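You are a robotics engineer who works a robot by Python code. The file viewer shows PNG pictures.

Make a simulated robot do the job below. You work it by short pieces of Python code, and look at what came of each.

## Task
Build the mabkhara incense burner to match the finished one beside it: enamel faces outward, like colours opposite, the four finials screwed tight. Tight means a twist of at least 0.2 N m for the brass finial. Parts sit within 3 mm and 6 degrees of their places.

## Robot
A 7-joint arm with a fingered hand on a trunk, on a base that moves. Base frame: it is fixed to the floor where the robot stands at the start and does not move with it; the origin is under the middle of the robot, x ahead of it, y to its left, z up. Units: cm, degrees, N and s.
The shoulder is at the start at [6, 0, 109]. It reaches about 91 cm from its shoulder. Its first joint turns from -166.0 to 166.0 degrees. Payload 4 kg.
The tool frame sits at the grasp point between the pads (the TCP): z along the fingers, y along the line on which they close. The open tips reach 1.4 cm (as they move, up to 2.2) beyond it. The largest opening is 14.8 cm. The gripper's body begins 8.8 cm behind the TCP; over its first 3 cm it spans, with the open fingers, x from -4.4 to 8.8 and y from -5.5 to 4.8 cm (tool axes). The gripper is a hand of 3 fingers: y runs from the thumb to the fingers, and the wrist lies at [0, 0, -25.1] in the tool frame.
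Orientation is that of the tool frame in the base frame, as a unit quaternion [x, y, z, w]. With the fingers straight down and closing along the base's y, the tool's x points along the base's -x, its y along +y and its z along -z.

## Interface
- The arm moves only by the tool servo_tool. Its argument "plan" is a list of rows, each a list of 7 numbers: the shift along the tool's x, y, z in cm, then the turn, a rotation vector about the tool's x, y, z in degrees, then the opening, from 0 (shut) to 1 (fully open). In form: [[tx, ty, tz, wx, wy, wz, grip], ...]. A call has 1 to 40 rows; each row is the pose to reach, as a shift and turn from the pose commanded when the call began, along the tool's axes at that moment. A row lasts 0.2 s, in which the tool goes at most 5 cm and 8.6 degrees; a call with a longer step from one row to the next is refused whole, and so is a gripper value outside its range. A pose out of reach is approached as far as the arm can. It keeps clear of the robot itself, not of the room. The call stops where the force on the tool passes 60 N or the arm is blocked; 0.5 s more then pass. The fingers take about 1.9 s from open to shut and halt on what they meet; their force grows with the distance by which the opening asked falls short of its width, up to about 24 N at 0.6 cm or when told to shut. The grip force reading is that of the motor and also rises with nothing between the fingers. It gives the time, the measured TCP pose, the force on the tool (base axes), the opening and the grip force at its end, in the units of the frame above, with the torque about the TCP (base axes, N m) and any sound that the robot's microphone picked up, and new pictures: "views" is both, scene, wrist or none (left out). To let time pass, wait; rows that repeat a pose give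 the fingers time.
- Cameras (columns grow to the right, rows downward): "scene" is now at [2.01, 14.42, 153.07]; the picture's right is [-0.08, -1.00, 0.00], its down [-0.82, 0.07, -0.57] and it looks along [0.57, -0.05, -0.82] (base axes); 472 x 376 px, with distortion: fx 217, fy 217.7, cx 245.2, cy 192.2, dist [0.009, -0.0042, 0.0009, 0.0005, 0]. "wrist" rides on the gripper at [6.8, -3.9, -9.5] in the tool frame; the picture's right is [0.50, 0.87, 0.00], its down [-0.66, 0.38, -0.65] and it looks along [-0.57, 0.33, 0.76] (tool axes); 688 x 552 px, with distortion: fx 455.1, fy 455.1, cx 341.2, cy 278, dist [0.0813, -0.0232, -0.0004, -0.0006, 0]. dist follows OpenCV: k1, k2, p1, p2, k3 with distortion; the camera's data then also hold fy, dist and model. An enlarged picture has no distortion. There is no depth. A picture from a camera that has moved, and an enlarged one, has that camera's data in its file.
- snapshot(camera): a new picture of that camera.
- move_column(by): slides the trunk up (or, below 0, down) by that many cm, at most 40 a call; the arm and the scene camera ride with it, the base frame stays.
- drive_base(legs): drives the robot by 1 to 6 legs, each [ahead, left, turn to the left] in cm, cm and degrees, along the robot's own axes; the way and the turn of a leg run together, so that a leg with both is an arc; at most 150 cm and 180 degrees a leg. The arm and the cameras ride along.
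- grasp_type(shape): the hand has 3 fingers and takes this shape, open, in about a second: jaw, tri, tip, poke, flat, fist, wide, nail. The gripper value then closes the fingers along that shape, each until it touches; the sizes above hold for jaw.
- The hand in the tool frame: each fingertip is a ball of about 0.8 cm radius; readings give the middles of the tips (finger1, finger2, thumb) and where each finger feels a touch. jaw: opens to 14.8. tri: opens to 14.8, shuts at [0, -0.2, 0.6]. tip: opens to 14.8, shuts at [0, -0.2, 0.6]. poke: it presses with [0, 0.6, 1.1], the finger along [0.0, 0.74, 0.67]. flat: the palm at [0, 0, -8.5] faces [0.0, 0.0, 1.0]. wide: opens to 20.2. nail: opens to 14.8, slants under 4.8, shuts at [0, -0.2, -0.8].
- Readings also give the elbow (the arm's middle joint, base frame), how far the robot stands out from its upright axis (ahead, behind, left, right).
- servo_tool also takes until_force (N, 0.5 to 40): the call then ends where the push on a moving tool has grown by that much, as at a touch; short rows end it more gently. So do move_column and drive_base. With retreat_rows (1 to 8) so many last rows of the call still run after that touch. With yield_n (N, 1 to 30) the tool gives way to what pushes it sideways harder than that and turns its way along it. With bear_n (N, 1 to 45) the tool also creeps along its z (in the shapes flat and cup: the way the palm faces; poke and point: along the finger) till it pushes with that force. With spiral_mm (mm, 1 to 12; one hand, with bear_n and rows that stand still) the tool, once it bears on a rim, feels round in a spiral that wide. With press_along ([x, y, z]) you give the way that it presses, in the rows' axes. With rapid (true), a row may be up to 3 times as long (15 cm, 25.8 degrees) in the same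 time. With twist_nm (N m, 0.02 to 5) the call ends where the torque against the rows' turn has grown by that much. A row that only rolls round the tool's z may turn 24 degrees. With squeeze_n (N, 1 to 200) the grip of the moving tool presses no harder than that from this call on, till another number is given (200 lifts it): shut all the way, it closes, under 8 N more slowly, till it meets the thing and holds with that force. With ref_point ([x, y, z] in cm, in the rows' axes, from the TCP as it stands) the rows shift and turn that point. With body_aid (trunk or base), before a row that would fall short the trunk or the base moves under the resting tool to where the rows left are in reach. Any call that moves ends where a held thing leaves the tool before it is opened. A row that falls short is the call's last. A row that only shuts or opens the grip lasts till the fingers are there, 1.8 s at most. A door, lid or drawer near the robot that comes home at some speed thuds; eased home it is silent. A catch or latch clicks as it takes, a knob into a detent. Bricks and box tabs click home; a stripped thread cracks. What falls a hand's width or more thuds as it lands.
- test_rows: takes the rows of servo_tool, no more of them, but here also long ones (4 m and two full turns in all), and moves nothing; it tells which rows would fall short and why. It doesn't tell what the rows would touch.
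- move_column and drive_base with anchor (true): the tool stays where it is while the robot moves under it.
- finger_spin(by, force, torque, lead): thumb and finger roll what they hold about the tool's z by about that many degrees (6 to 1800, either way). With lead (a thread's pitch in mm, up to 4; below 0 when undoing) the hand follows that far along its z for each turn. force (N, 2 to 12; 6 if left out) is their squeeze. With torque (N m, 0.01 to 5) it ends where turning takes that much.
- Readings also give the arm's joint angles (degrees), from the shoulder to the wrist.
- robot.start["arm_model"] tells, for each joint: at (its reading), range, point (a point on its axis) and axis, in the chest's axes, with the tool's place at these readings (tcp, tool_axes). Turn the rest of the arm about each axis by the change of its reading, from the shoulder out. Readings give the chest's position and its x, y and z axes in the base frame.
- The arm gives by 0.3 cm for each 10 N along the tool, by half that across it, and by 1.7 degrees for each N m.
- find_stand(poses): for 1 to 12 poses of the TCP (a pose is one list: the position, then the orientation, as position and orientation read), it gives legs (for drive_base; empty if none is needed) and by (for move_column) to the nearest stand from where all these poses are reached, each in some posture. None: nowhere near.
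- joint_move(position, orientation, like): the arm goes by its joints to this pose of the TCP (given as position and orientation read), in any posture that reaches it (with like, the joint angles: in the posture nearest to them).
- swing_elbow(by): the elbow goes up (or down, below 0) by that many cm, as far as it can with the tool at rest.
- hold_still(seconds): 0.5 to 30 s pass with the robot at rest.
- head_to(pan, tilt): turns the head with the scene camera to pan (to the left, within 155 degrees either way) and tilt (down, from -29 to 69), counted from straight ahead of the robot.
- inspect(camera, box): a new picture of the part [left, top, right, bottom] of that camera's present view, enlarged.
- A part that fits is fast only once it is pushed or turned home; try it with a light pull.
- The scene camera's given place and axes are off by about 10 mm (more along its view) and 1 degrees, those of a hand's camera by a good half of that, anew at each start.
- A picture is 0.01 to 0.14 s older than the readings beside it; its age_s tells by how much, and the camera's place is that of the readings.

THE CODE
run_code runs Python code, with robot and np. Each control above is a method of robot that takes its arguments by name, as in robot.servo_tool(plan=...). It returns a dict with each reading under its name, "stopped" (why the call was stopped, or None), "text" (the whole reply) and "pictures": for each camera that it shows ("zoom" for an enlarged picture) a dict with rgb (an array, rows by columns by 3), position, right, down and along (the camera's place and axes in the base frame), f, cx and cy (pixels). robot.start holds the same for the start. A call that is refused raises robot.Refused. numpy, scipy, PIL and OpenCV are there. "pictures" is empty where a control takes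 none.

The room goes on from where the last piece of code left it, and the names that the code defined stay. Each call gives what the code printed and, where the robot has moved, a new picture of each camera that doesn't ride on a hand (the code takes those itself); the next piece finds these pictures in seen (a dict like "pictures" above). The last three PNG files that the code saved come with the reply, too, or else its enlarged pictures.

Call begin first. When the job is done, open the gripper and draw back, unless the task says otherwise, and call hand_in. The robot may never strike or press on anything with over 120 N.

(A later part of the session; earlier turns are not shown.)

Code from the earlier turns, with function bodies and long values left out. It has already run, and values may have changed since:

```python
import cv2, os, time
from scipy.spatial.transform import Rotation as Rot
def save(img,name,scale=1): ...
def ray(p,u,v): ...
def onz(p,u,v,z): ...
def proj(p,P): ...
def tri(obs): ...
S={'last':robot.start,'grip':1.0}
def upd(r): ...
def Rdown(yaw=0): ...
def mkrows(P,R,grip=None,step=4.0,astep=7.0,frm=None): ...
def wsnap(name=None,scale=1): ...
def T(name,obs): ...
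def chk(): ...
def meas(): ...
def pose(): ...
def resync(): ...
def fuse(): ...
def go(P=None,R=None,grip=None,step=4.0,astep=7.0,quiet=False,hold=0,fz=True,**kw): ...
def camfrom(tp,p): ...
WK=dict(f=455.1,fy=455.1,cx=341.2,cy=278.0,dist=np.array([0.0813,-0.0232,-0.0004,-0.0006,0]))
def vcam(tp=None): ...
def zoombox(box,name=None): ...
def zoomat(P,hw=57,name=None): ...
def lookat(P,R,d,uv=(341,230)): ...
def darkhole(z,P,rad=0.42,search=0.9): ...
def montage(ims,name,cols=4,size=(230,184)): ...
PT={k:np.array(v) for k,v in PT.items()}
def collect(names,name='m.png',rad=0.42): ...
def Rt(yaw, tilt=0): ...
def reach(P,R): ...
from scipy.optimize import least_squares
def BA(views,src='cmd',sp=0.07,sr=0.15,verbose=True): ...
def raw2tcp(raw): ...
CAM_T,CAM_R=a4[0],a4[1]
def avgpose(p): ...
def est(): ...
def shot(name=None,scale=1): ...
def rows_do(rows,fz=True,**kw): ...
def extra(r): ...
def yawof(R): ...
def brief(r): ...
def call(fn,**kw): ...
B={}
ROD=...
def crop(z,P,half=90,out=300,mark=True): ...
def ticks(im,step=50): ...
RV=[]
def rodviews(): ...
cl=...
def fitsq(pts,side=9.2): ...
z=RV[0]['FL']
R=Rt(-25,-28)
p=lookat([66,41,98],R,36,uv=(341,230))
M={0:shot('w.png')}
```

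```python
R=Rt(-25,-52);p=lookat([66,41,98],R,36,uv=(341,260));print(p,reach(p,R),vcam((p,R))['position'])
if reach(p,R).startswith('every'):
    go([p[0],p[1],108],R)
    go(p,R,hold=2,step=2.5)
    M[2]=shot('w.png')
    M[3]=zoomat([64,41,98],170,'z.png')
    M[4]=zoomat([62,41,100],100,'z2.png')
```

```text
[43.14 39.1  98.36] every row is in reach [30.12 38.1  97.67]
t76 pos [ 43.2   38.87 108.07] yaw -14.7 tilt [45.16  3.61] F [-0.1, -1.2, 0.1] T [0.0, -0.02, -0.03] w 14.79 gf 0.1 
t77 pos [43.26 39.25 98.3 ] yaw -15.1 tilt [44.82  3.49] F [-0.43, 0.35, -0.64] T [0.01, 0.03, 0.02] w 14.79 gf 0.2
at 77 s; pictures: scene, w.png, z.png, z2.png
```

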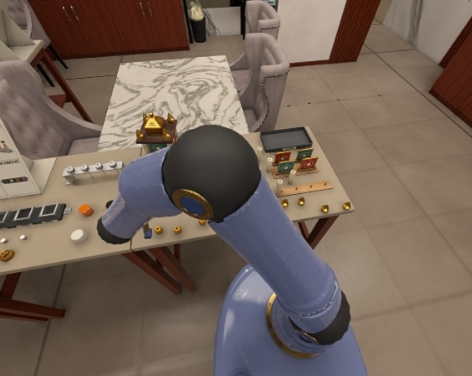

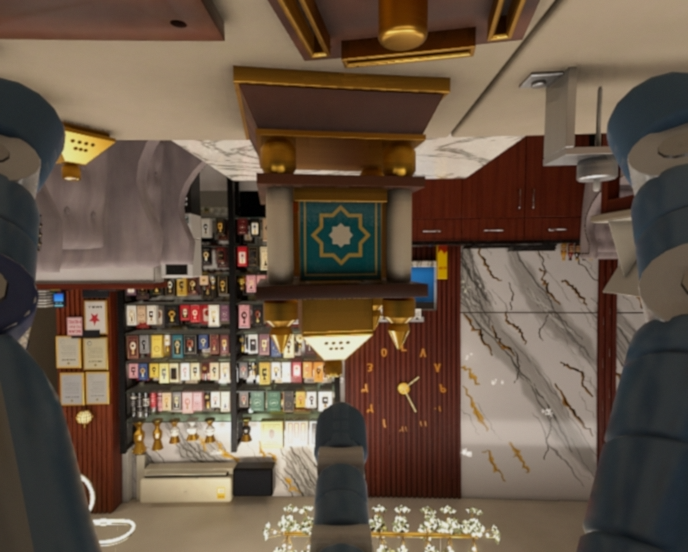

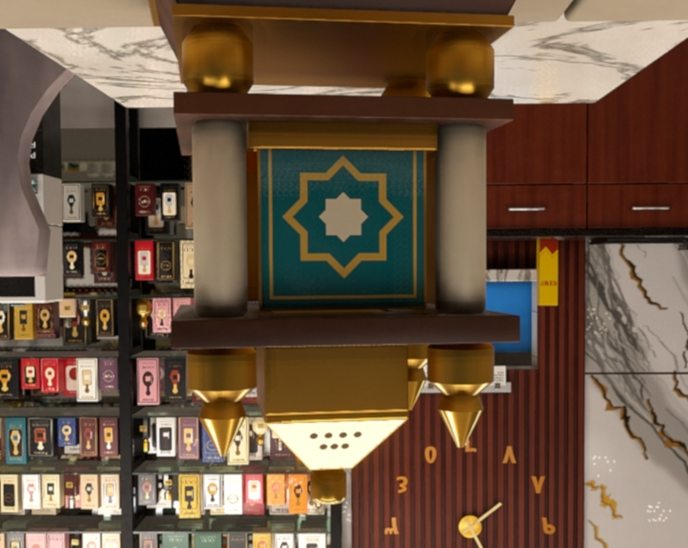

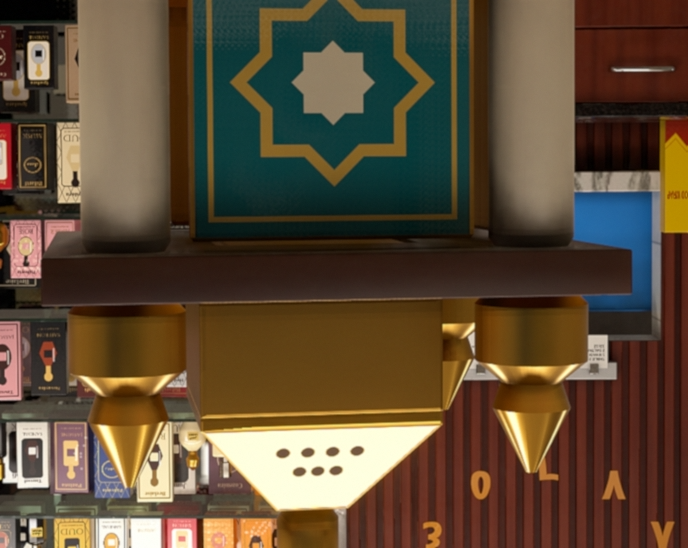

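```python
T('m tipFR',[(M[1],221,430),(M[3],224,460)])
T('m tipFL',[(M[1],477,439),(M[3],460,449)])
T('m topFR',[(M[1],176,293),(M[3],172,345)])
T('m topFL',[(M[1],529,313),(M[3],519,340)])
T('m topFRb',[(M[1],176,273),(M[3],172,319)])
T('m lowFR',[(M[1],193,101),(M[3],174,114)])
T('m lowFL',[(M[1],505,127),(M[3],513,119)])
T('m lowFRb',[(M[1],193,88),(M[3],174,93)])
T('m baseFR',[(M[1],196,32),(M[3],175,16)])
T('m bowlFR',[(M[1],270,346),(M[3],264,347)])
T('m bowlFL',[(M[1],416,353),(M[3],407,345)])
T('m lidFR',[(M[1],269,425),(M[3],266,422)])
T('m lidFL',[(M[1],418,429),(M[3],408,416)])
T('m panFR',[(M[1],266,149),(M[3],259,149)])
T('m panFL',[(M[1],432,161),(M[3],427,150)])
go([43,39,110],None,quiet=True); go([40,30,114],Rdown(-30),quiet=True)
go(lookat([52,-12,88],Rdown(-30),36),Rdown(-30),hold=2)
Q={0:shot('w.png')}
```

```text
m tipFR [ 64.55  36.53 104.95] [0. 0.]
m tipFL [ 65.43  45.64 104.92] [0.04 0.04]
m topFR [ 62.99  34.86 100.5 ] [0.03 0.03]
m topFL [ 63.92  47.55 100.56] [0.02 0.02]
m topFRb [63.25 34.82 99.6 ] [0. 0.]
m lowFR [63.07 35.05 92.43] [0.05 0.05]
m lowFL [64.1  47.33 92.35] [0.01 0.01]
m lowFRb [63.3  35.02 91.66] [0.03 0.03]
m baseFR [63.29 35.05 88.99] [0.01 0.01]
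m bowlFR [ 66.61  38.09 100.94] [0.06 0.06]
m bowlFL [ 67.    43.81 100.97] [0.04 0.04]
m lidFR [ 67.01  38.12 103.98] [0.04 0.04]
m lidFL [ 67.48  43.88 103.93] [0. 0.]
m panFR [64.57 37.9  93.45] [0.03 0.03]
m panFL [65.11 44.4  93.39] [0.13 0.13]
t83 pos [ 40.19 -12.17 107.85] yaw -30.0 tilt [-0.11 -0.2 ] F [0.01, -0.5, -0.13] T [0.01, 0.02, 0.02] w 14.79 gf 0.2
at 83 s; pictures: scene, w.png
```

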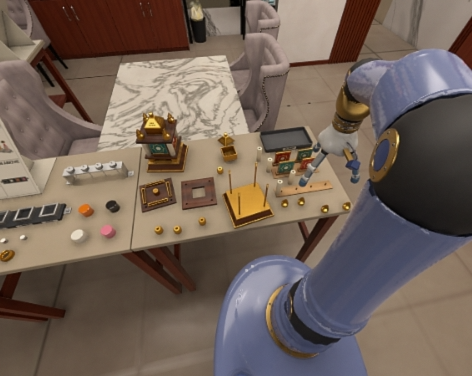

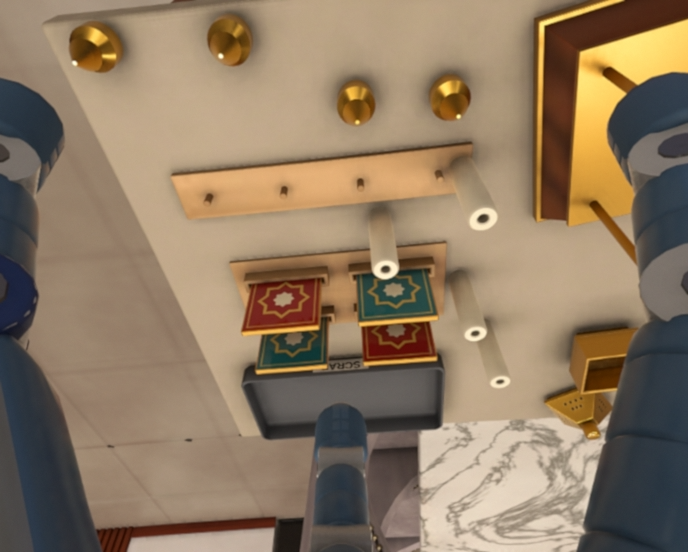

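```python
TUBE={'t1':onz(Q[0],483,218,92.5),'t2':onz(Q[0],385,269,92.2),'t3':onz(Q[0],475,332,92.2),'t4':onz(Q[0],500,382,92.2)}
FIN={'f1':onz(Q[0],459,113,89.4),'f2':onz(Q[0],357,122,89.4),'f3':onz(Q[0],220,58,89.4),'f4':onz(Q[0],73,58,89.4)}
print(TUBE,FIN)
PT.update(TUBE)
def holeobs(names,store,rad=0.42):
    for k in names:
        z=zoomat(PT[k],57)
        if z is None: continue
        h=darkhole(z,PT[k],rad)
        if h: store.setdefault(k,[]).append((z,h[1],h[2])); print(k,round(h[3],2),end='; ')
    print()
TO={}
holeobs(TUBE,TO)
Q['pan0']=zoomat([62,-11,90],130,'z0.png')
FV=[{k:(lambda z:crop(z,P,200,300) if z else None)(zoomat(P,57)) for k,P in FIN.items()}]
go(lookat([54,-10,88],Rt(50,10),36),Rt(50,10),hold=2)
Q[1]=shot('w1.png'); holeobs(TUBE,TO)
Q['pan1']=zoomat([62,-11,90],130,'z1.png')
FV.append({k:(lambda z:crop(z,P,200,300) if z else None)(zoomat(P,57)) for k,P in FIN.items()})
for k in TO:
    if len(TO[k])>1: print(k,tri(TO[k]))
```

```text
{'t1': array([48.24, -2.87, 92.5 ]), 't2': array([52.74, -8.97, 92.2 ]), 't3': array([59.5 , -1.25, 92.2 ]), 't4': array([66.15,  2.17, 92.2 ])} {'f1': array([42.57, -4.78, 89.4 ]), 'f2': array([ 43.03, -11.09,  89.4 ]), 'f3': array([ 39.36, -18.97,  89.4 ]), 'f4': array([ 39.48, -27.19,  89.4 ])}
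t1 0.95; t2 0.89; t3 0.91; t4 0.92; 
t86 pos [ 52.78 -18.12 109.75] yaw 50.8 tilt [-1.55 -9.9 ] F [0.39, -0.47, 0.37] T [-0.01, -0.02, -0.01] w 14.79 gf 0.0 
t1 0.92; t2 0.89; t3 0.89; t4 0.9; 
t1 (array([48.12, -2.96, 92.81]), [0.00669188125290431, 0.0066918812529009625])
t2 (array([52.79, -8.93, 92.22]), [0.005990797378468152, 0.00599079737846823])
t3 (array([59.72, -1.19, 92.2 ]), [0.006364370956594592, 0.006364370956602949])
t4 (array([66.18,  2.19, 92.19]), [0.006268696447873592, 0.006268696447854695])
at 86 s; pictures: scene, z0.png, w1.png, z1.png
```

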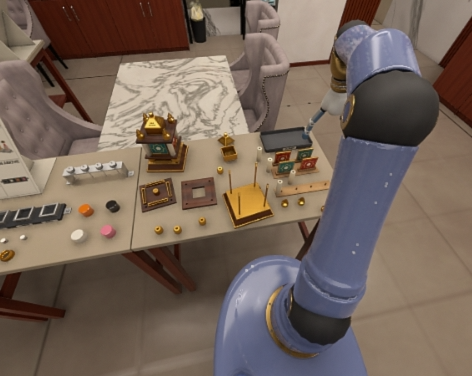

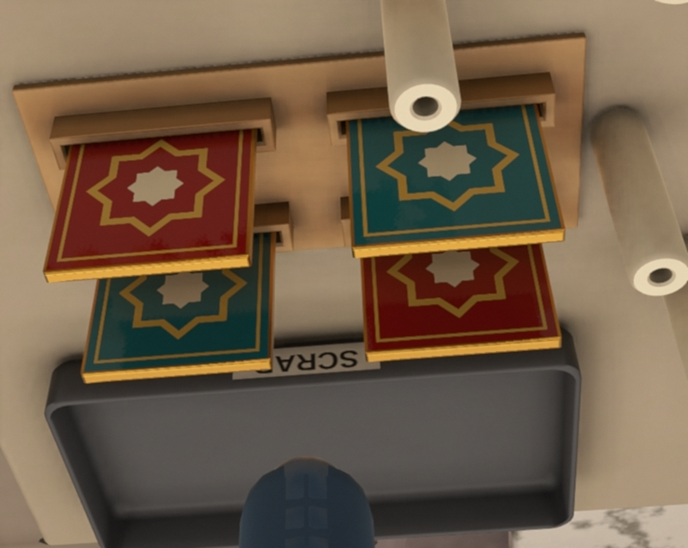

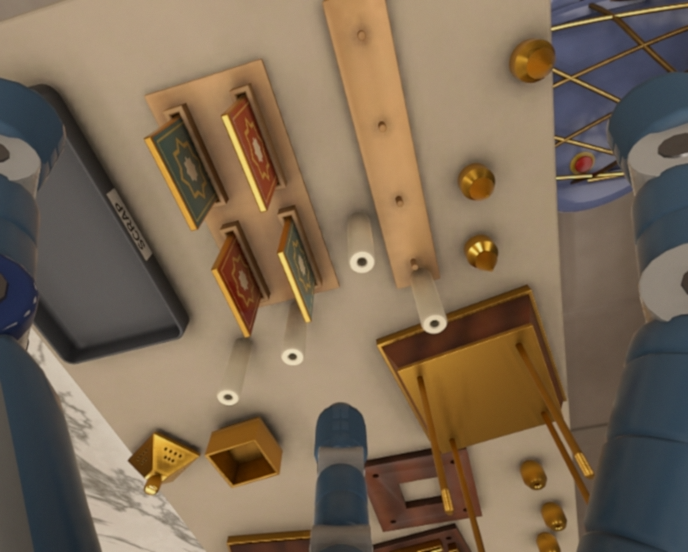

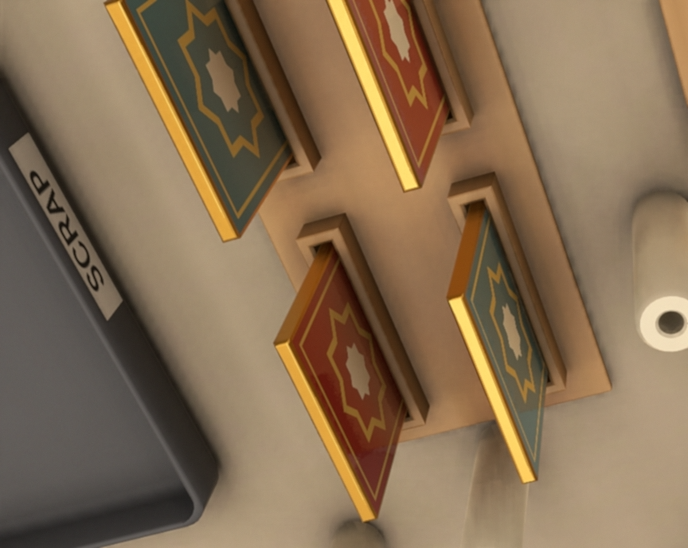

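```python
for k in TO: TUBE[k]=tri(TO[k])[0]; PT[k]=TUBE[k]
go([45,-5,113],Rdown(0),quiet=True); go([38,26,112],Rdown(0),quiet=True)
def grip(g,hold=0,**kw):
    r=rows_do([[0,0,0,0,0,0,g]]*(1+hold),**kw); 
    print('grip',g,'w',r['grip_width'],'gf',r['grip_force'],r['fingertips'],extra(r)); return r
ims=[]
for sh in ['jaw','tip']:
    call('grasp_type',shape=sh)
    for g in [0.5,0.3,0.15,0.0]:
        grip(g); ims.append(shot()['rgb'])
montage(ims,'m.png',4,(344,276))
```

```text
t90 pos [ 37.57  26.11 112.  ] yaw 0.1 tilt [ 0.09 -0.11] F [-0.4, 0.2, 0.1] T [-0.02, 0.0, 0.0] w 14.79 gf 0.0 
grip 0.5 w 7.07 gf 0.0 [[3.51, 2.11, 0.47], [-3.54, 2.2, 0.45], [0.0, -4.53, 0.56]] 
grip 0.3 w 4.39 gf 0.0 [[2.56, 1.5, 0.56], [-2.62, 1.48, 0.65], [0.02, -2.98, 0.54]] 
grip 0.15 w 2.01 gf 0.1 [[1.33, 0.81, 0.47], [-1.4, 0.76, 0.51], [-0.01, -1.67, 0.61]] 
grip 0.0 w 0.0 gf 24.0 [[0.57, 0.41, 0.63], [-0.62, 0.42, 0.55], [-0.01, -0.53, 0.64]] 
t97 pos [ 37.57  26.11 112.  ] yaw 0.1 tilt [ 0.09 -0.11] F [0.5, -0.5, 0.0] T [0.0, 0.0, -0.01] w 13.86 gf 0.1 
grip 0.5 w 7.31 gf 0.2 [[3.83, 2.26, 0.62], [-3.92, 2.14, 0.65], [0.0, -4.49, 0.66]] 
grip 0.3 w 4.26 gf 0.0 [[2.35, 1.42, 0.59], [-2.49, 1.45, 0.6], [-0.02, -2.91, 0.63]] 
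grip 0.15 w 2.11 gf 0.1 [[1.55, 0.93, 0.61], [-1.6, 0.93, 0.6], [-0.01, -1.88, 0.58]] 
grip 0.0 w 0.01 gf 23.6 [[0.61, 0.45, 0.63], [-0.5, 0.44, 0.67], [0.05, -0.64, 0.59]]
at 104 s; pictures: scene, m.png
```

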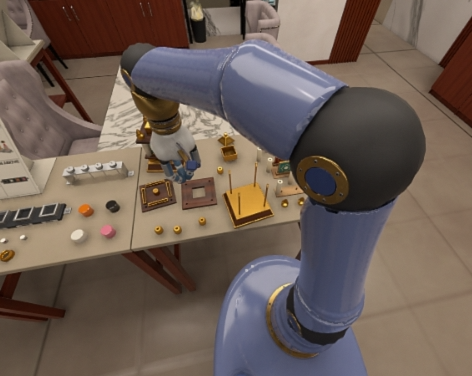

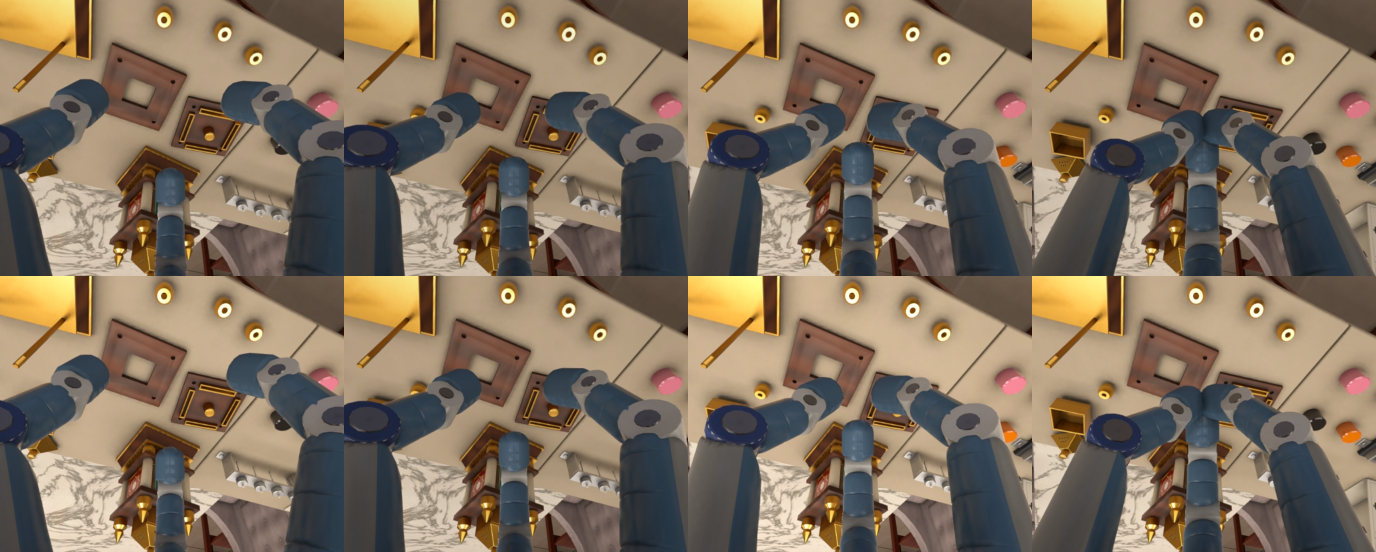

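```python
grip(0.15)
H0=shot('w.png')
sc=robot.snapshot(camera='scene')['pictures']['scene']
u,v=proj(sc,pose()[0]+[0,0,7])[0]
z=robot.inspect(camera='scene',box=[int(u-50),int(v-45),int(u+50),int(v+35)])['pictures']['zoom'];save(z['rgb'],'z.png',2)
```

```text
grip 0.15 w 2.11 gf 0.1 [[1.6, 0.92, 0.63], [-1.61, 0.89, 0.6], [0.04, -1.9, 0.6]]
at 105 s; pictures: scene, w.png, z.png
```

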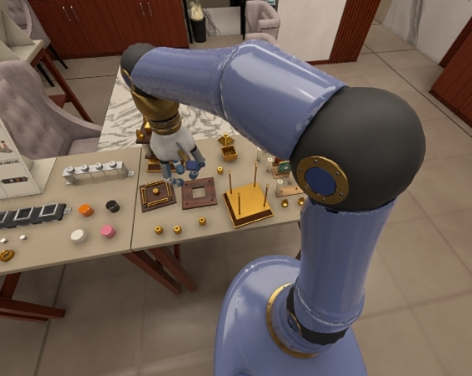

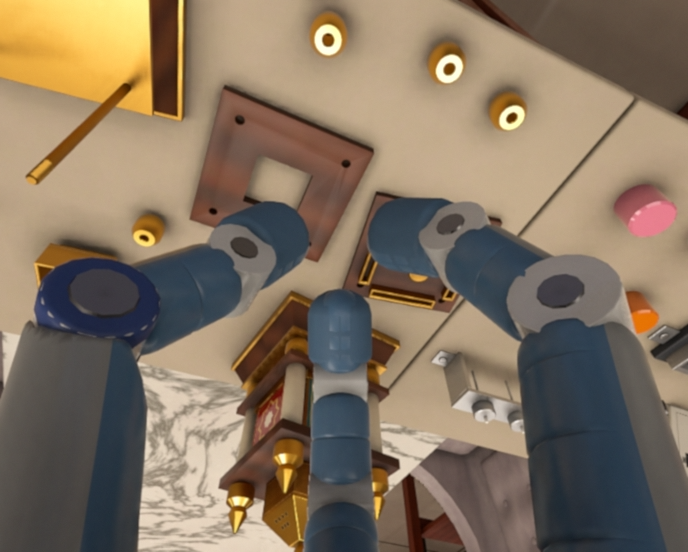

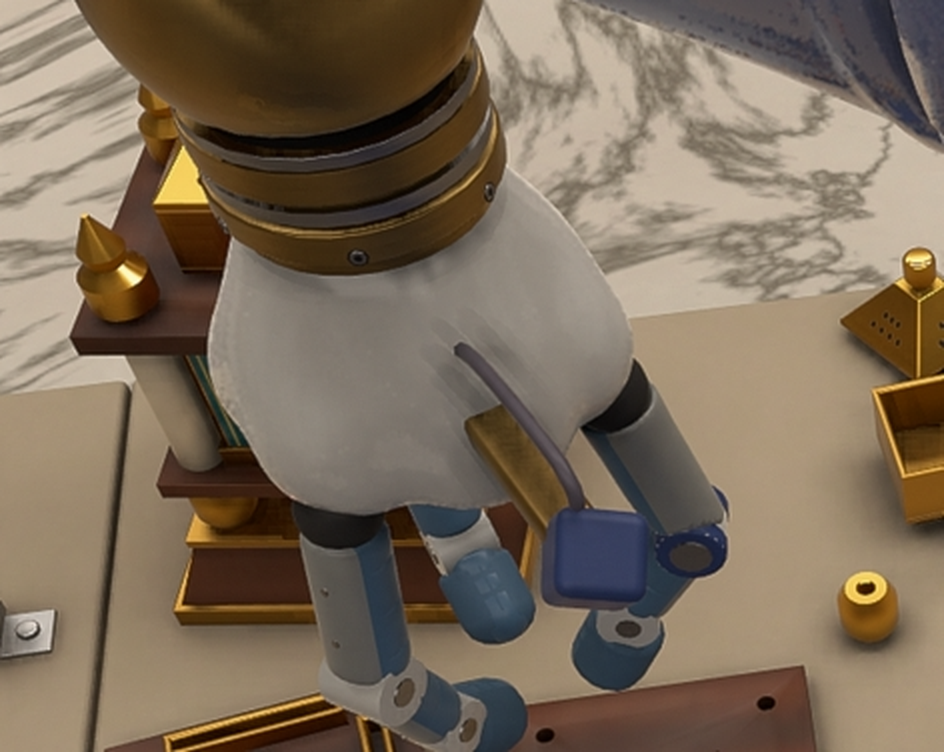

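```python
def toolcam(z=None):
    M=CAM_R.as_matrix(); d=dict(WK) if z is None else {k:z[k] for k in ('f','cx','cy','fy','dist') if k in z}
    d.update(position=CAM_T,right=M[:,0],down=M[:,1],along=M[:,2]); return d
def onplane(p,u,v,n,c):
    o,d=ray(p,u,v); n=np.array(n,float); return o+d*(c-o@n)/(d@n)
tc=toolcam()
for uv in [(104,291),(243,247),(37,305),(100,260)]: print(onplane(tc,*uv,[1,0,0],0.85))
for uv in [(0,400),(0,550)]: print(onplane(tc,*uv,[1,0,0],0.5))
print(proj(tc,[[0,0,0.6],[0,0,-0.7],[0,0,1.9],[0,0,4],[0,0,7],[-1.61,0.89,0.6],[0,-1.9,0.6],[1.6,0.92,0.6]]))
grip(0.28)
b=PT['b3']
go([b[0],b[1],95],Rdown(0)); go([b[0],b[1],90.5],Rdown(0),hold=2)
z=zoomat(b,100); h=darkhole(z,b,0.45)
im=z['rgb'].copy()
if h: cv2.ellipse(im,h[4],(0,255,0),1); print(onz(z,h[1],h[2],87.6),h[3])
u,v=proj(z,b)[0]; cv2.circle(im,(int(u),int(v)),3,(255,0,0),-1); save(im,'z.png'); _=shot('w.png')
```

```text
[ 0.85 -5.09 -4.01]
[ 0.85 -3.04 -1.41]
[ 0.85 -5.79 -4.7 ]
[ 0.85 -5.4  -3.35]
[ 0.5  -5.55 -6.09]
[ 0.5  -4.69 -7.77]
[[339.26 266.61]
 [339.39 296.51]
 [339.14 240.74]
 [338.98 205.52]
 [338.79 165.52]
 [338.71 310.56]
 [280.83 241.13]
 [395.24 240.87]]
grip 0.28 w 4.13 gf 0.0 [[2.52, 1.34, 0.61], [-2.45, 1.45, 0.53], [-0.01, -2.92, 0.67]] 
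t107 pos [37.88 25.09 94.94] yaw 0.1 tilt [ 0.05 -0.22] F [0.5, -0.5, -0.2] T [0.05, 0.03, 0.01] w 4.16 gf 0.1 
t108 pos [37.75 25.5  90.49] yaw 0.0 tilt [-0.22  0.15] F [0.38, 0.22, -0.21] T [-0.02, 0.01, 0.0] w 4.16 gf 0.1
at 108 s; pictures: scene, z.png, w.png
```

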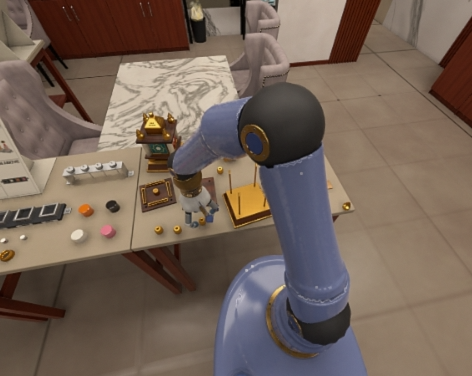

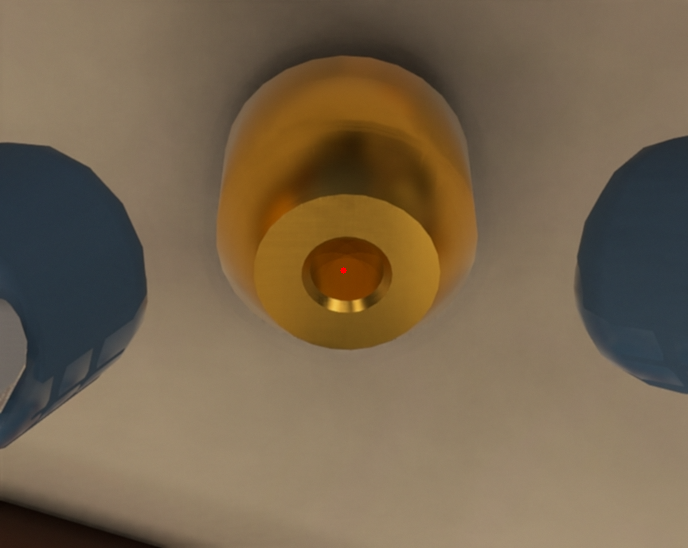

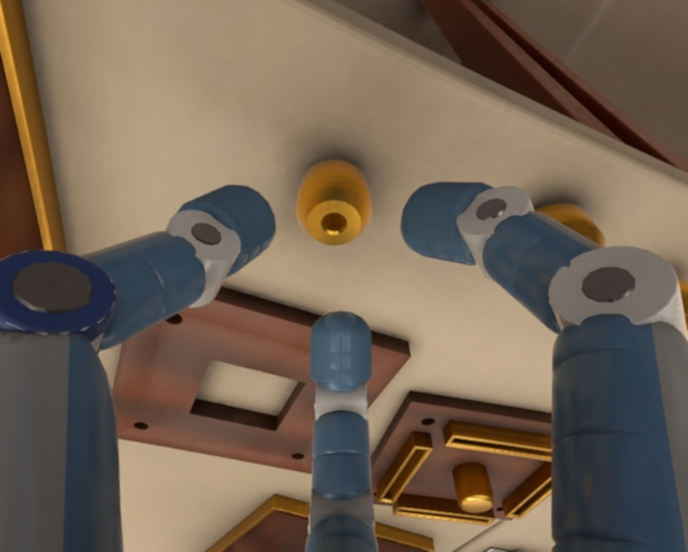

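```python
def settle(P,R,tol=0.06,atol=0.25,n=4,**kw):
    P=np.array(P,float)
    for i in range(n):
        p,r=pose(); e=P-p; ea=np.degrees((R*r.inv()).magnitude())
        if np.linalg.norm(e)<tol and ea<atol: break
        r_=go(P,R,quiet=True,hold=1,**kw)
        if r_['stopped']: print('STOP in settle',extra(r_)); break
    p,r=pose(); print('settle',i,'err',p-P,np.degrees((r*R.inv()).as_rotvec()))
settle([b[0],b[1],89],Rdown(0))
go([b[0],b[1],86.95],Rdown(0),step=1,until_force=5)
settle([b[0],b[1],86.95],Rdown(0))
grip(0,hold=1,squeeze_n=10); brief(S['last'])
go([b[0],b[1],92],Rdown(0),step=1.5,hold=2)
z=zoomat(pose()[0],100,'z.png'); print(S['last']['text'])
```

```text
settle 3 err [ 0.02  0.07 -0.11] [ 0.16 -0.3   0.08]
t111 pos [37.8  25.19 87.  ] yaw 0.1 tilt [-0.3   0.19] F [-0.2, 0.1, -0.5] T [-0.01, -0.02, 0.03] w 4.16 gf 0.0 
settle 3 err [ 0.04 -0.03  0.02] [ 0.38 -0.11  0.22]
grip 0 w 2.0 gf 10.5 [[1.69, 0.9, 0.49], [-1.69, 1.16, 0.47], [-0.03, -1.34, 0.5]] touch: [[1.21, 0.7, 0.47], [-1.18, 0.94, 0.51], [-0.07, -0.95, 0.6]]
t115 pos [37.83 25.31 86.94] yaw 0.2 tilt [0.1  0.37] F [-0.01, -0.08, 0.25] T [0.01, 0.01, 0.01] w 2.0 gf 10.5 touch: [[1.21, 0.7, 0.47], [-1.18, 0.94, 0.51], [-0.07, -0.95, 0.6]]
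t116 pos [37.81 25.24 92.07] yaw 0.2 tilt [ 0.03 -0.05] F [0.16, 0.07, -0.61] T [-0.03, 0.01, -0.03] w 1.99 gf 10.2 touch: [[1.21, 0.74, 0.48], [-1.25, 0.85, 0.49], [-0.05, -1.0, 0.6]]
t: 116.5
position: [37.81, 25.31, 92.12]
orientation: [-0.002, 1.0, 0.0, 0.0]
contact_force: [0.1, 0.4, -0.2]
mean force: [0.16, 0.07, -0.61]
torque: [-0.03, 0.01, -0.03]
grip_width: 1.99
grip_force: 10.2
shape: tip
fingertips: [[1.58, 0.93, 0.63], [-1.7, 0.98, 0.55], [0.01, -1.39, 0.57]]
touch: [[1.21, 0.74, 0.48], [-1.25, 0.85, 0.49], [-0.05, -1.0, 0.6]]
joint angles: [-23.4, 23.4, 18.0, 115.5, -10.7, 42.7, -42.3]
elbow: [20.56, 7.54, 138.3]
joints allow a turn about the tool's z of: [280.0, -170.0]
trunk travel left (down, up): [-52.5, 6.5]
robot x, y, heading: [0.03, 0.25, 0.2]
stands out: [43.6, 28.5, 32.8, 26.1]
chest position: [-0.03, 0.09, 109.11]
chest axes: [[1.0, 0.0, 0.0], [0.0, 1.0, -0.0001], [0.0, 0.0001, 1.0]]
head pan, tilt: [-4.8, 55.3]
at 117 s; pictures: scene, z.png
```

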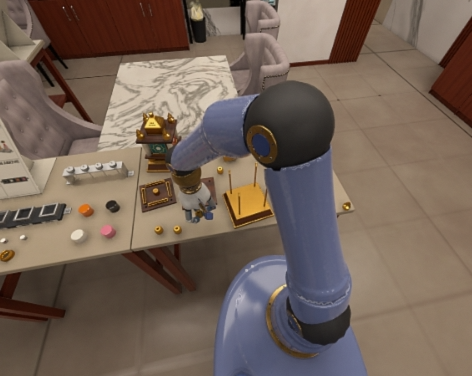

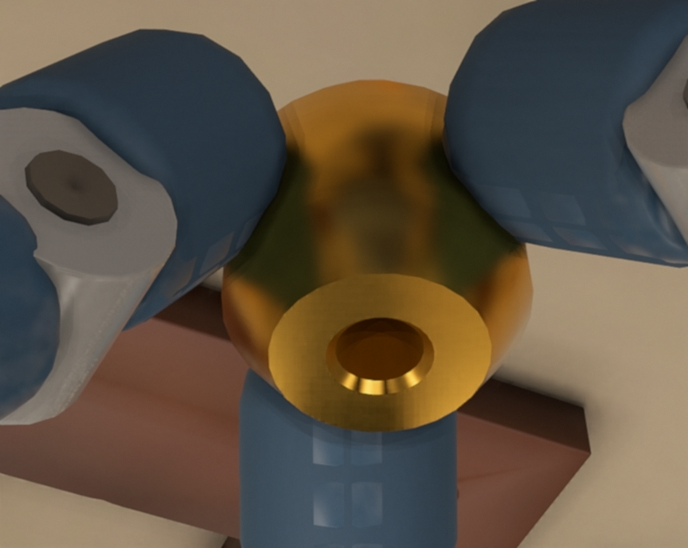

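```python
from scipy.ndimage import map_coordinates
def pj(z,P):
    if 'dist' in z: return proj(z,P)
    P=np.atleast_2d(P)-z['position']; d=P@z['along']
    return np.stack([z['cx']+z['f']*(P@z['right'])/d, z['cy']+z['f']*(P@z['down'])/d],1)
def intool(z):
    q=toolcam(z); q['rgb']=z['rgb']; return q
def circ(c,r,tilt=(0,0),n=72,a0=0,a1=360,dz=0):
    a=np.radians(np.linspace(a0,a1,n,endpoint=False)); R=Rot.from_rotvec(np.radians([tilt[0],tilt[1],0]))
    P=np.stack([r*np.cos(a),r*np.sin(a),dz+0*a],1); Tn=np.stack([-np.sin(a),np.cos(a),0*a],1)
    return R.apply(P)+c, R.apply(Tn)
def seg(a,b,n=20,m=0.06):
    a=np.array(a,float);b=np.array(b,float); t=np.linspace(m,1-m,n)[:,None]
    return a+(b-a)*t, np.tile((b-a)/np.linalg.norm(b-a),(n,1))
def cat(L): return np.vstack([l[0] for l in L]),np.vstack([l[1] for l in L])
def isfinger(rgb):
    r=rgb.astype(int); m=((r[...,2]>r[...,0]+12)).astype(np.uint8); return cv2.dilate(m,np.ones((5,5),np.uint8))>0
def efit(zs,model,x0,sig,ranges=(14,7,4,3),thr=2.0,mask=None,name=None,quiet=False):
    # model(x,i)->(P,T) for image i
    if isinstance(zs,dict): zs=[zs]
    x0=np.array(x0,float); x=x0.copy(); sig=np.array(sig,float)
    G=[cv2.GaussianBlur(z['rgb'].astype(np.float32),(0,0),0.9) for z in zs]
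    Mk=[mask(z['rgb']) if mask else np.zeros(z['rgb'].shape[:2],bool) for z in zs]
    for rg in ranges:
        D=[]
        for i,z in enumerate(zs):
            P,Tn=model(x,i); u=pj(z,P); t=pj(z,P+0.01*Tn)-u; t/=np.linalg.norm(t,axis=1)[:,None]; nn=np.stack([-t[:,1],t[:,0]],1)
            s=np.arange(-rg-1,rg+1.01,0.5); g=0
            for o in (-2,0,2):
                q=u[:,None]+nn[:,None]*s[None,:,None]+o*t[:,None]
                g=g+np.stack([map_coordinates(G[i][...,c],[q[...,1],q[...,0]],order=1,mode='nearest') for c in range(3)],-1)/3
            d=np.linalg.norm(g[:,2:]-g[:,:-2],axis=-1); s=s[1:-1]
            k=np.argmax(d*np.exp(-0.5*(s/(1.2*rg))**2),1); ar=np.arange(len(k)); k2=np.clip(k,1,len(s)-2)
            a,b_,c=d[ar,k2-1],d[ar,k2],d[ar,k2+1]; off=np.clip(0.5*(a-c)/np.minimum(a-2*b_+c,-1e-6),-1,1)*0.5
            e=u+nn*(s[k2]+off)[:,None]; H,Wd=z['rgb'].shape[:2]
            ok=(k==k2)&(b_>thr)&(e[:,0]>3)&(e[:,0]<Wd-4)&(e[:,1]>3)&(e[:,1]<H-4)
            ok&=~Mk[i][np.clip(e[:,1],0,H-1).astype(int),np.clip(e[:,0],0,Wd-1).astype(int)]
            D.append((e,nn,ok))
        def res(x):
            out=[(((pj(z,model(x,i)[0])-D[i][0])*D[i][1]).sum(1))[D[i][2]] for i,z in enumerate(zs)]
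            return np.concatenate(out+[(x-x0)/sig])
        sol=least_squares(res,x,loss='cauchy',f_scale=max(0.8,rg/5)); x=sol.x
    rr=res(x)[:-len(x)]
    if not quiet: print('fit',x.round(3).tolist(),'n',len(rr),'inl %.2f'%np.mean(abs(rr)<1.2),'med %.2f'%np.median(abs(rr)))
    ims=[]
    for i,z in enumerate(zs):
        im=z['rgb'].copy()
        for (u,v),ok in zip(pj(z,model(x,i)[0]),D[i][2]): 
            if abs(u)<5000 and abs(v)<5000: cv2.circle(im,(int(round(u)),int(round(v))),1,(0,255,0) if ok else (255,0,255),-1)
        ims.append(im)
    S['ims']=ims; S['inl']=np.mean(abs(rr)<1.2) if len(rr) else 0
    if name: save(np.hstack(ims),name)
    return x
zt=intool(z)
c0=onz(zt,380,352,-0.65);print(c0)
x=efit(zt,lambda x,i:cat([circ(x[:3],x[3],x[4:6]),circ(x[:3],x[6],x[4:6],n=40)]),list(c0)+[0.9,0,0,0.43],[1,1,0.001,1,10,10,1],name='z.png',mask=None)
```

```text
[-0.11  0.39 -0.65]
fit [-0.155, 0.413, -0.65, 0.915, 1.099, 0.359, 0.444] n 110 inl 0.99 med 0.18
at 117 s; pictures: z.png
```

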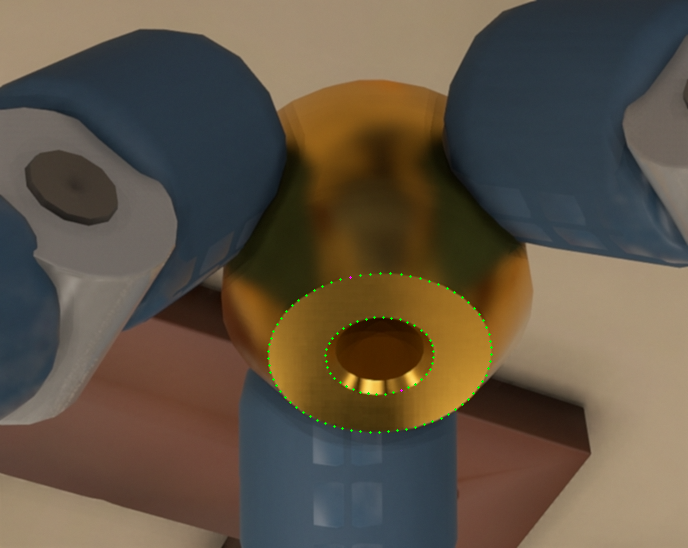

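```python
def axis_of(x): # unit axis pointing along +z tool
    return Rot.from_rotvec(np.radians([x[4],x[5],0])).apply([0,0,1])
def fit_rod(P,name=None,hw=57):
    z=zoomat(P,hw)
    best=None
    for dx,dy in [(0,0),(.1,0),(-.1,0),(0,.1),(0,-.1)]:
        x=efit(z,lambda x,i:circ([x[0],x[1],P[2]],0.2,n=40),[P[0]+dx,P[1]+dy],[1,1],ranges=(12,7,4,3),quiet=True,mask=isfinger)
        if best is None or S['inl']>best[0]+0.02: best=(S['inl'],x,S['ims'])
        if S['inl']>0.9: break
    S['ims']=best[2]; print('rod',best[1],'d',best[1]-P[:2],'inl %.2f'%best[0])
    if name: save(S['ims'][0],name)
    return np.array([best[1][0],best[1][1],P[2]]),best[0]
hb=x.copy()
R=Rdown(0); bot=hb[:3]+2.6*axis_of(hb)
go([b[0],b[1],108],R,quiet=True)
P=ROD['FL']+[0,0,2.8]-R.apply(bot)
go(P+[0,0,1],R,quiet=True); settle(P,R)
rp,q=fit_rod(ROD['FL']); i1=S['ims'][0]
zt=intool(zoomat(pose()[0],100))
beadm=lambda x,i:cat([circ(x[:3],x[3],x[4:6]),circ(x[:3],x[6],x[4:6],n=40)])
hb=efit(zt,beadm,hb,[1,1,0.001,1,10,10,1]); save(np.hstack([i1,S['ims'][0]]),'z.png')
p,r=pose(); print('bottom',p+r.apply(hb[:3]+2.6*axis_of(hb))-rp)
```

```text
settle 3 err [-0.22  0.05 -0.05] [-0.25  0.25 -0.19]
rod [37.93 12.21] d [-0.15 -0.04] inl 0.78
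fit [-0.155, 0.417, -0.65, 0.915, 0.637, -0.304, 0.445] n 111 inl 1.00 med 0.13
bottom [-0.05  0.11  2.75]
at 122 s; pictures: scene, z.png
```

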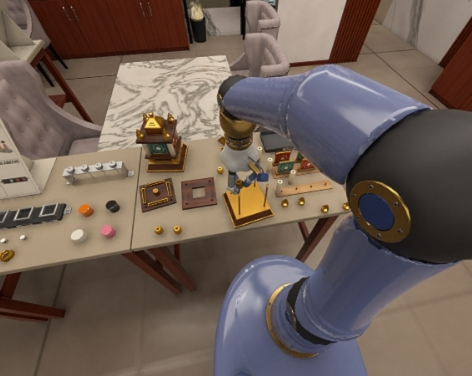

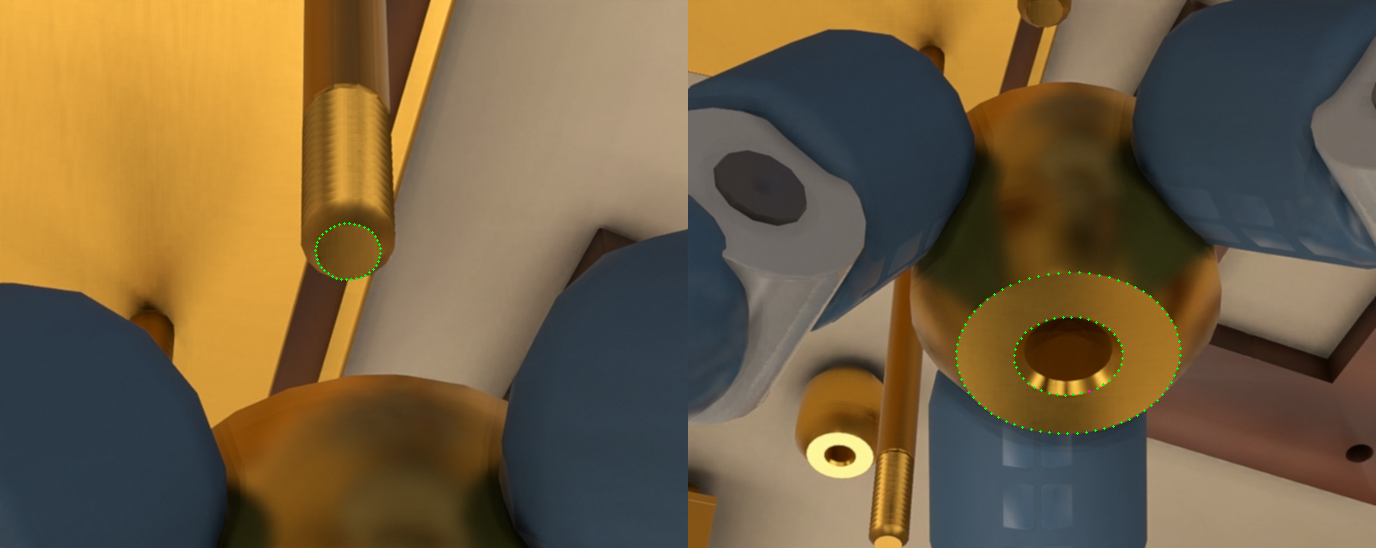

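```python
def rel(d,w=(0,0,0),step=1.0,hold=1,quiet=True,**kw):
    p,r=pose(); return go(p+np.array(d,float),Rot.from_rotvec(np.radians(w))*r,step=step,hold=hold,quiet=quiet,**kw)
def align(bot,rod,tol=0.045,n=5):
    for i in range(n):
        rp,q=fit_rod(rod); p,r=pose(); e=p+r.apply(bot)-rp; print('  e',e,'pose',p)
        if q<0.5: print('bad fit'); return None
        if np.hypot(*e[:2])<tol: break
        rel([-e[0],-e[1],0])
    return e
bot=hb[:3]+2.6*axis_of(hb)
e=align(bot,ROD['FL'])
r=rel([0,0,-(e[2]-0.4)],step=1,quiet=False)
for i in range(3):
    r=rel([0,0,-0.6],step=0.2,quiet=False,until_force=3,hold=2)
    if r['stopped']: break
zt=intool(zoomat(pose()[0],100)); hb2=efit(zt,beadm,hb,[1,1,0.001,1,10,10,1],name='z.png')
```

```text
rod [37.93 12.21] d [-0.15 -0.04] inl 0.78
  e [-0.05  0.11  2.75] pose [ 37.71  11.94 106.71]
rod [38.1  12.28] d [0.02 0.03] inl 0.90
  e [ 0.02 -0.12  2.89] pose [ 37.96  11.78 106.84]
rod [38.12 12.34] d [0.04 0.09] inl 0.85
  e [-0.07  0.01  2.9 ] pose [ 37.88  11.97 106.86]
rod [38.07 12.31] d [-0.01  0.06] inl 0.87
  e [0.05 0.02 2.86] pose [ 37.95  11.95 106.81]
rod [38.1  12.31] d [0.02 0.05] inl 0.85
  e [ 0.01 -0.08  2.95] pose [ 37.95  11.84 106.91]
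t126 pos [ 37.99  12.07 104.27] yaw -0.2 tilt [-0.22 -0.21] F [0.1, 0.1, -0.3] T [-0.02, 0.0, -0.02] w 2.01 gf 10.1 touch: [[1.09, 0.7, 0.53], [-1.23, 0.97, 0.52], [-0.07, -0.94, 0.5]]
t127 pos [ 37.89  12.   103.66] yaw -0.2 tilt [-0.2  -0.28] F [0.01, -0.13, -1.09] T [0.01, 0.02, -0.01] w 2.02 gf 10.0 touch: [[1.1, 0.63, 0.54], [-1.18, 0.98, 0.45], [-0.11, -0.95, 0.61]]
t128 pos [ 37.93  11.87 103.12] yaw -0.2 tilt [-0.32 -0.27] F [0.06, 0.53, -0.74] T [0.01, -0.03, 0.04] w 2.02 gf 10.4 touch: [[1.03, 0.75, 0.51], [-1.25, 0.93, 0.48], [-0.03, -0.92, 0.55]]
t129 pos [ 37.92  12.02 102.53] yaw -0.2 tilt [-0.23 -0.26] F [0.58, -0.41, -0.09] T [0.04, -0.02, 0.02] w 2.02 gf 10.0 touch: [[1.06, 0.8, 0.49], [-1.16, 0.91, 0.49], [-0.12, -0.86, 0.67]]
fit [-0.177, 0.382, -0.65, 0.916, 0.067, -0.101, 0.445] n 112 inl 0.99 med 0.16
at 129 s; pictures: scene, z.png
```

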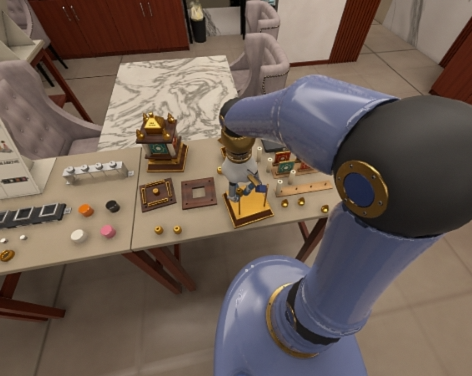

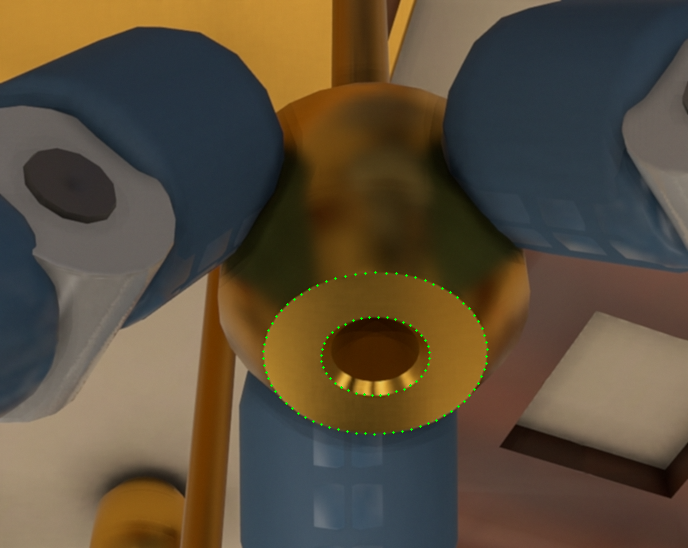

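```python
def slide(zend,step=2.0,lim=4,fmax=3):
    while pose()[0][2]>zend+0.15:
        d=min(step,pose()[0][2]-zend)
        r=rel([0,0,-d],step=0.5,until_force=lim,hold=2); f=np.array(r.get('mean force',r['contact_force']))
        print(' z %.2f'%pose()[0][2],pose()[0][:2],'F',f,'w',r['grip_width'],r['stopped'] or '')
        if r['stopped'] or np.linalg.norm(f)>fmax: return False
    return True
ok=slide(94.4)
_=shot('w0.png')
if ok:
    grip(0.25,hold=2); brief(S['last']); _=shot('w1.png')
```

```text
z 100.47 [37.99 12.01] F [ 1.03 -1.54 -0.14] w 2.02 
 z 98.50 [37.93 12.05] F [ 2.53 -1.07  0.57] w 2.02 
 z 96.38 [38.   12.01] F [ 0.6   0.07 -0.43] w 2.02 
 z 94.60 [37.89 12.05] F [ 1.57 -0.23 -0.14] w 1.97 
 z 94.25 [38.03 12.11] F [ 0.77 -0.3  -0.58] w 1.96 
grip 0.25 w 3.57 gf 0.1 [[2.28, 1.36, 0.57], [-2.33, 1.45, 0.65], [0.01, -2.65, 0.64]] 
t138 pos [38.02 12.12 94.27] yaw -0.2 tilt [-0.23 -0.23] F [0.33, -0.08, -0.09] T [-0.02, -0.05, 0.0] w 3.57 gf 0.1
at 138 s; pictures: scene, w0.png, w1.png
```

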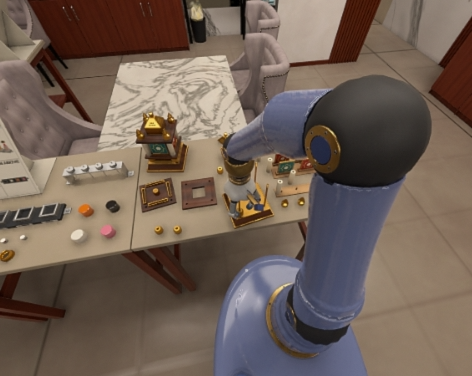

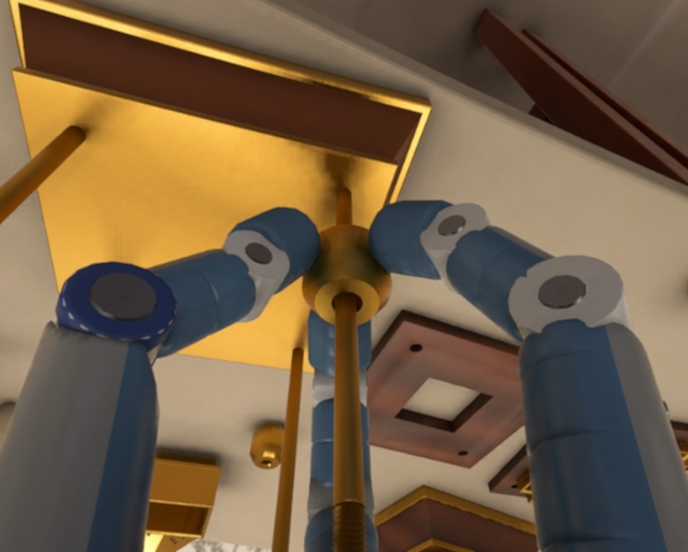

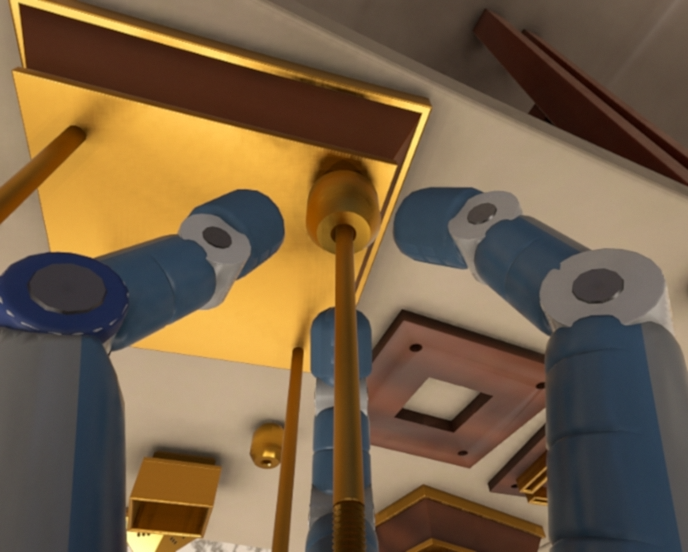

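```python
def up(z,step=2.5):
    p,r=pose(); return go([p[0],p[1],z],r,step=step,quiet=True)
def slide(zend,step=2.0,lim=4,fmax=4,k=0.025):
    d2=np.zeros(2)
    while pose()[0][2]>zend+0.2:
        d=min(step,pose()[0][2]-zend)
        r=rel([d2[0],d2[1],-d],step=0.5,until_force=lim,hold=2); f=np.array(r.get('mean force',r['contact_force']))
        d2=k*f[:2] if np.hypot(*f[:2])>1.0 else np.zeros(2)
        print(' z %.2f'%pose()[0][2],pose()[0][:2],'F',f,'w',r['grip_width'],r['stopped'] or '')
        if r['stopped'] or np.linalg.norm(f)>fmax: return False
    return True
def align(bot,rod,tol=0.07,n=4):
    for i in range(n):
        rp,q=fit_rod(rod); p,r=pose(); e=p+r.apply(bot)-rp; print('  e',e)
        if q<0.5: print('bad fit'); return None
        if np.hypot(*e[:2])<tol: break
        rel([-e[0]*0.8,-e[1]*0.8,0])
    return e
def pick_bead(b,yaw=0):
    R=Rdown(yaw); off=R.apply([-0.05,0.15,0])
    go([b[0],b[1],108],R,grip=0.28,quiet=True)
    go([b[0]-off[0],b[1]-off[1],90.5],R,quiet=True,hold=1)
    z=zoomat(b,100)
    x=efit(z,lambda x,i:cat([circ([x[0],x[1],87.6],x[2]),circ([x[0],x[1],87.6],x[3],n=40)]),[b[0],b[1],0.91,0.44],[1,1,1,1],ranges=(20,10,5,3))
    if S['inl']<0.6: save(S['ims'][0],'z.png'); return None
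    P=np.array([x[0],x[1],86.95])-off
    r=go(P,R,step=1,until_force=5,quiet=True); settle(P,R,tol=0.12,atol=0.4,n=2)
    zg=pose()[0][2]
    grip(0,hold=1,squeeze_n=10); zg=(zg+pose()[0][2])/2
    up(92,1.5); up(108)
    zt=intool(zoomat(pose()[0],100))
    h=efit(zt,beadm,[-0.15,0.4,zg-87.6,0.915,0,0,0.445],[1,1,0.01,0.001,10,10,0.01],ranges=(30,15,7,4,3),name='z.png')
    return h if S['inl']>0.7 else None
def place_bead(h,rod,yaw=0):
    R=Rdown(yaw); bot=h[:3]+2.6*axis_of(h)
    P=rod+[0,0,2.8]-R.apply(bot)
    go([P[0],P[1],108],R,quiet=True); go(P,R,quiet=True,hold=2)
    e=align(bot,rod); save(S['ims'][0],'z1.png')
    if e is None: return False
    rel([0,0,-(e[2]-0.4)],step=1)
    r=rel([0,0,-1.4],step=0.2,quiet=False,until_force=3,hold=2)
    if r['stopped']: return False
    if not slide(94.4): return False
    grip(0.25,hold=2); shot('w1.png'); up(108); return True
up(108)
h=pick_bead(PT['b2'])
if h is not None: print(place_bead(h,ROD['FR']))
```

```text
fit [35.386, 33.694, 0.911, 0.443] n 111 inl 1.00 med 0.12
settle 1 err [-0.04 -0.05 -0.01] [-0.41 -0.39  0.11]
grip 0 w 2.07 gf 6.9 [[1.77, 0.97, 0.6], [-1.6, 0.92, 0.58], [-0.02, -1.59, 0.63]] touch: [[1.19, 0.73, 0.66], [-1.09, 0.65, 0.63], [0.03, -1.11, 0.6]]
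fit [0.032, 0.231, -0.665, 0.915, 0.351, 0.017, 0.445] n 111 inl 0.96 med 0.15
rod [40.47  3.39] d [-0.03  0.03] inl 0.89
  e [-0.03 -0.04  2.7 ]
t156 pos [ 40.58   3.12 103.74] yaw 0.0 tilt [ 0.03 -0.05] F [0.4, 0.8, -0.7] T [-0.01, -0.05, -0.02] w 1.95 gf 10.3 touch: [[1.3, 0.68, 0.51], [-1.09, 0.83, 0.57], [-0.08, -1.11, 0.58]] | stopped in row 7: the force on the tool changed by as much as was asked; the commanded pose now lies on the row's line, as far along as the tool got
False
at 156 s; pictures: scene, z.png, z1.png
```

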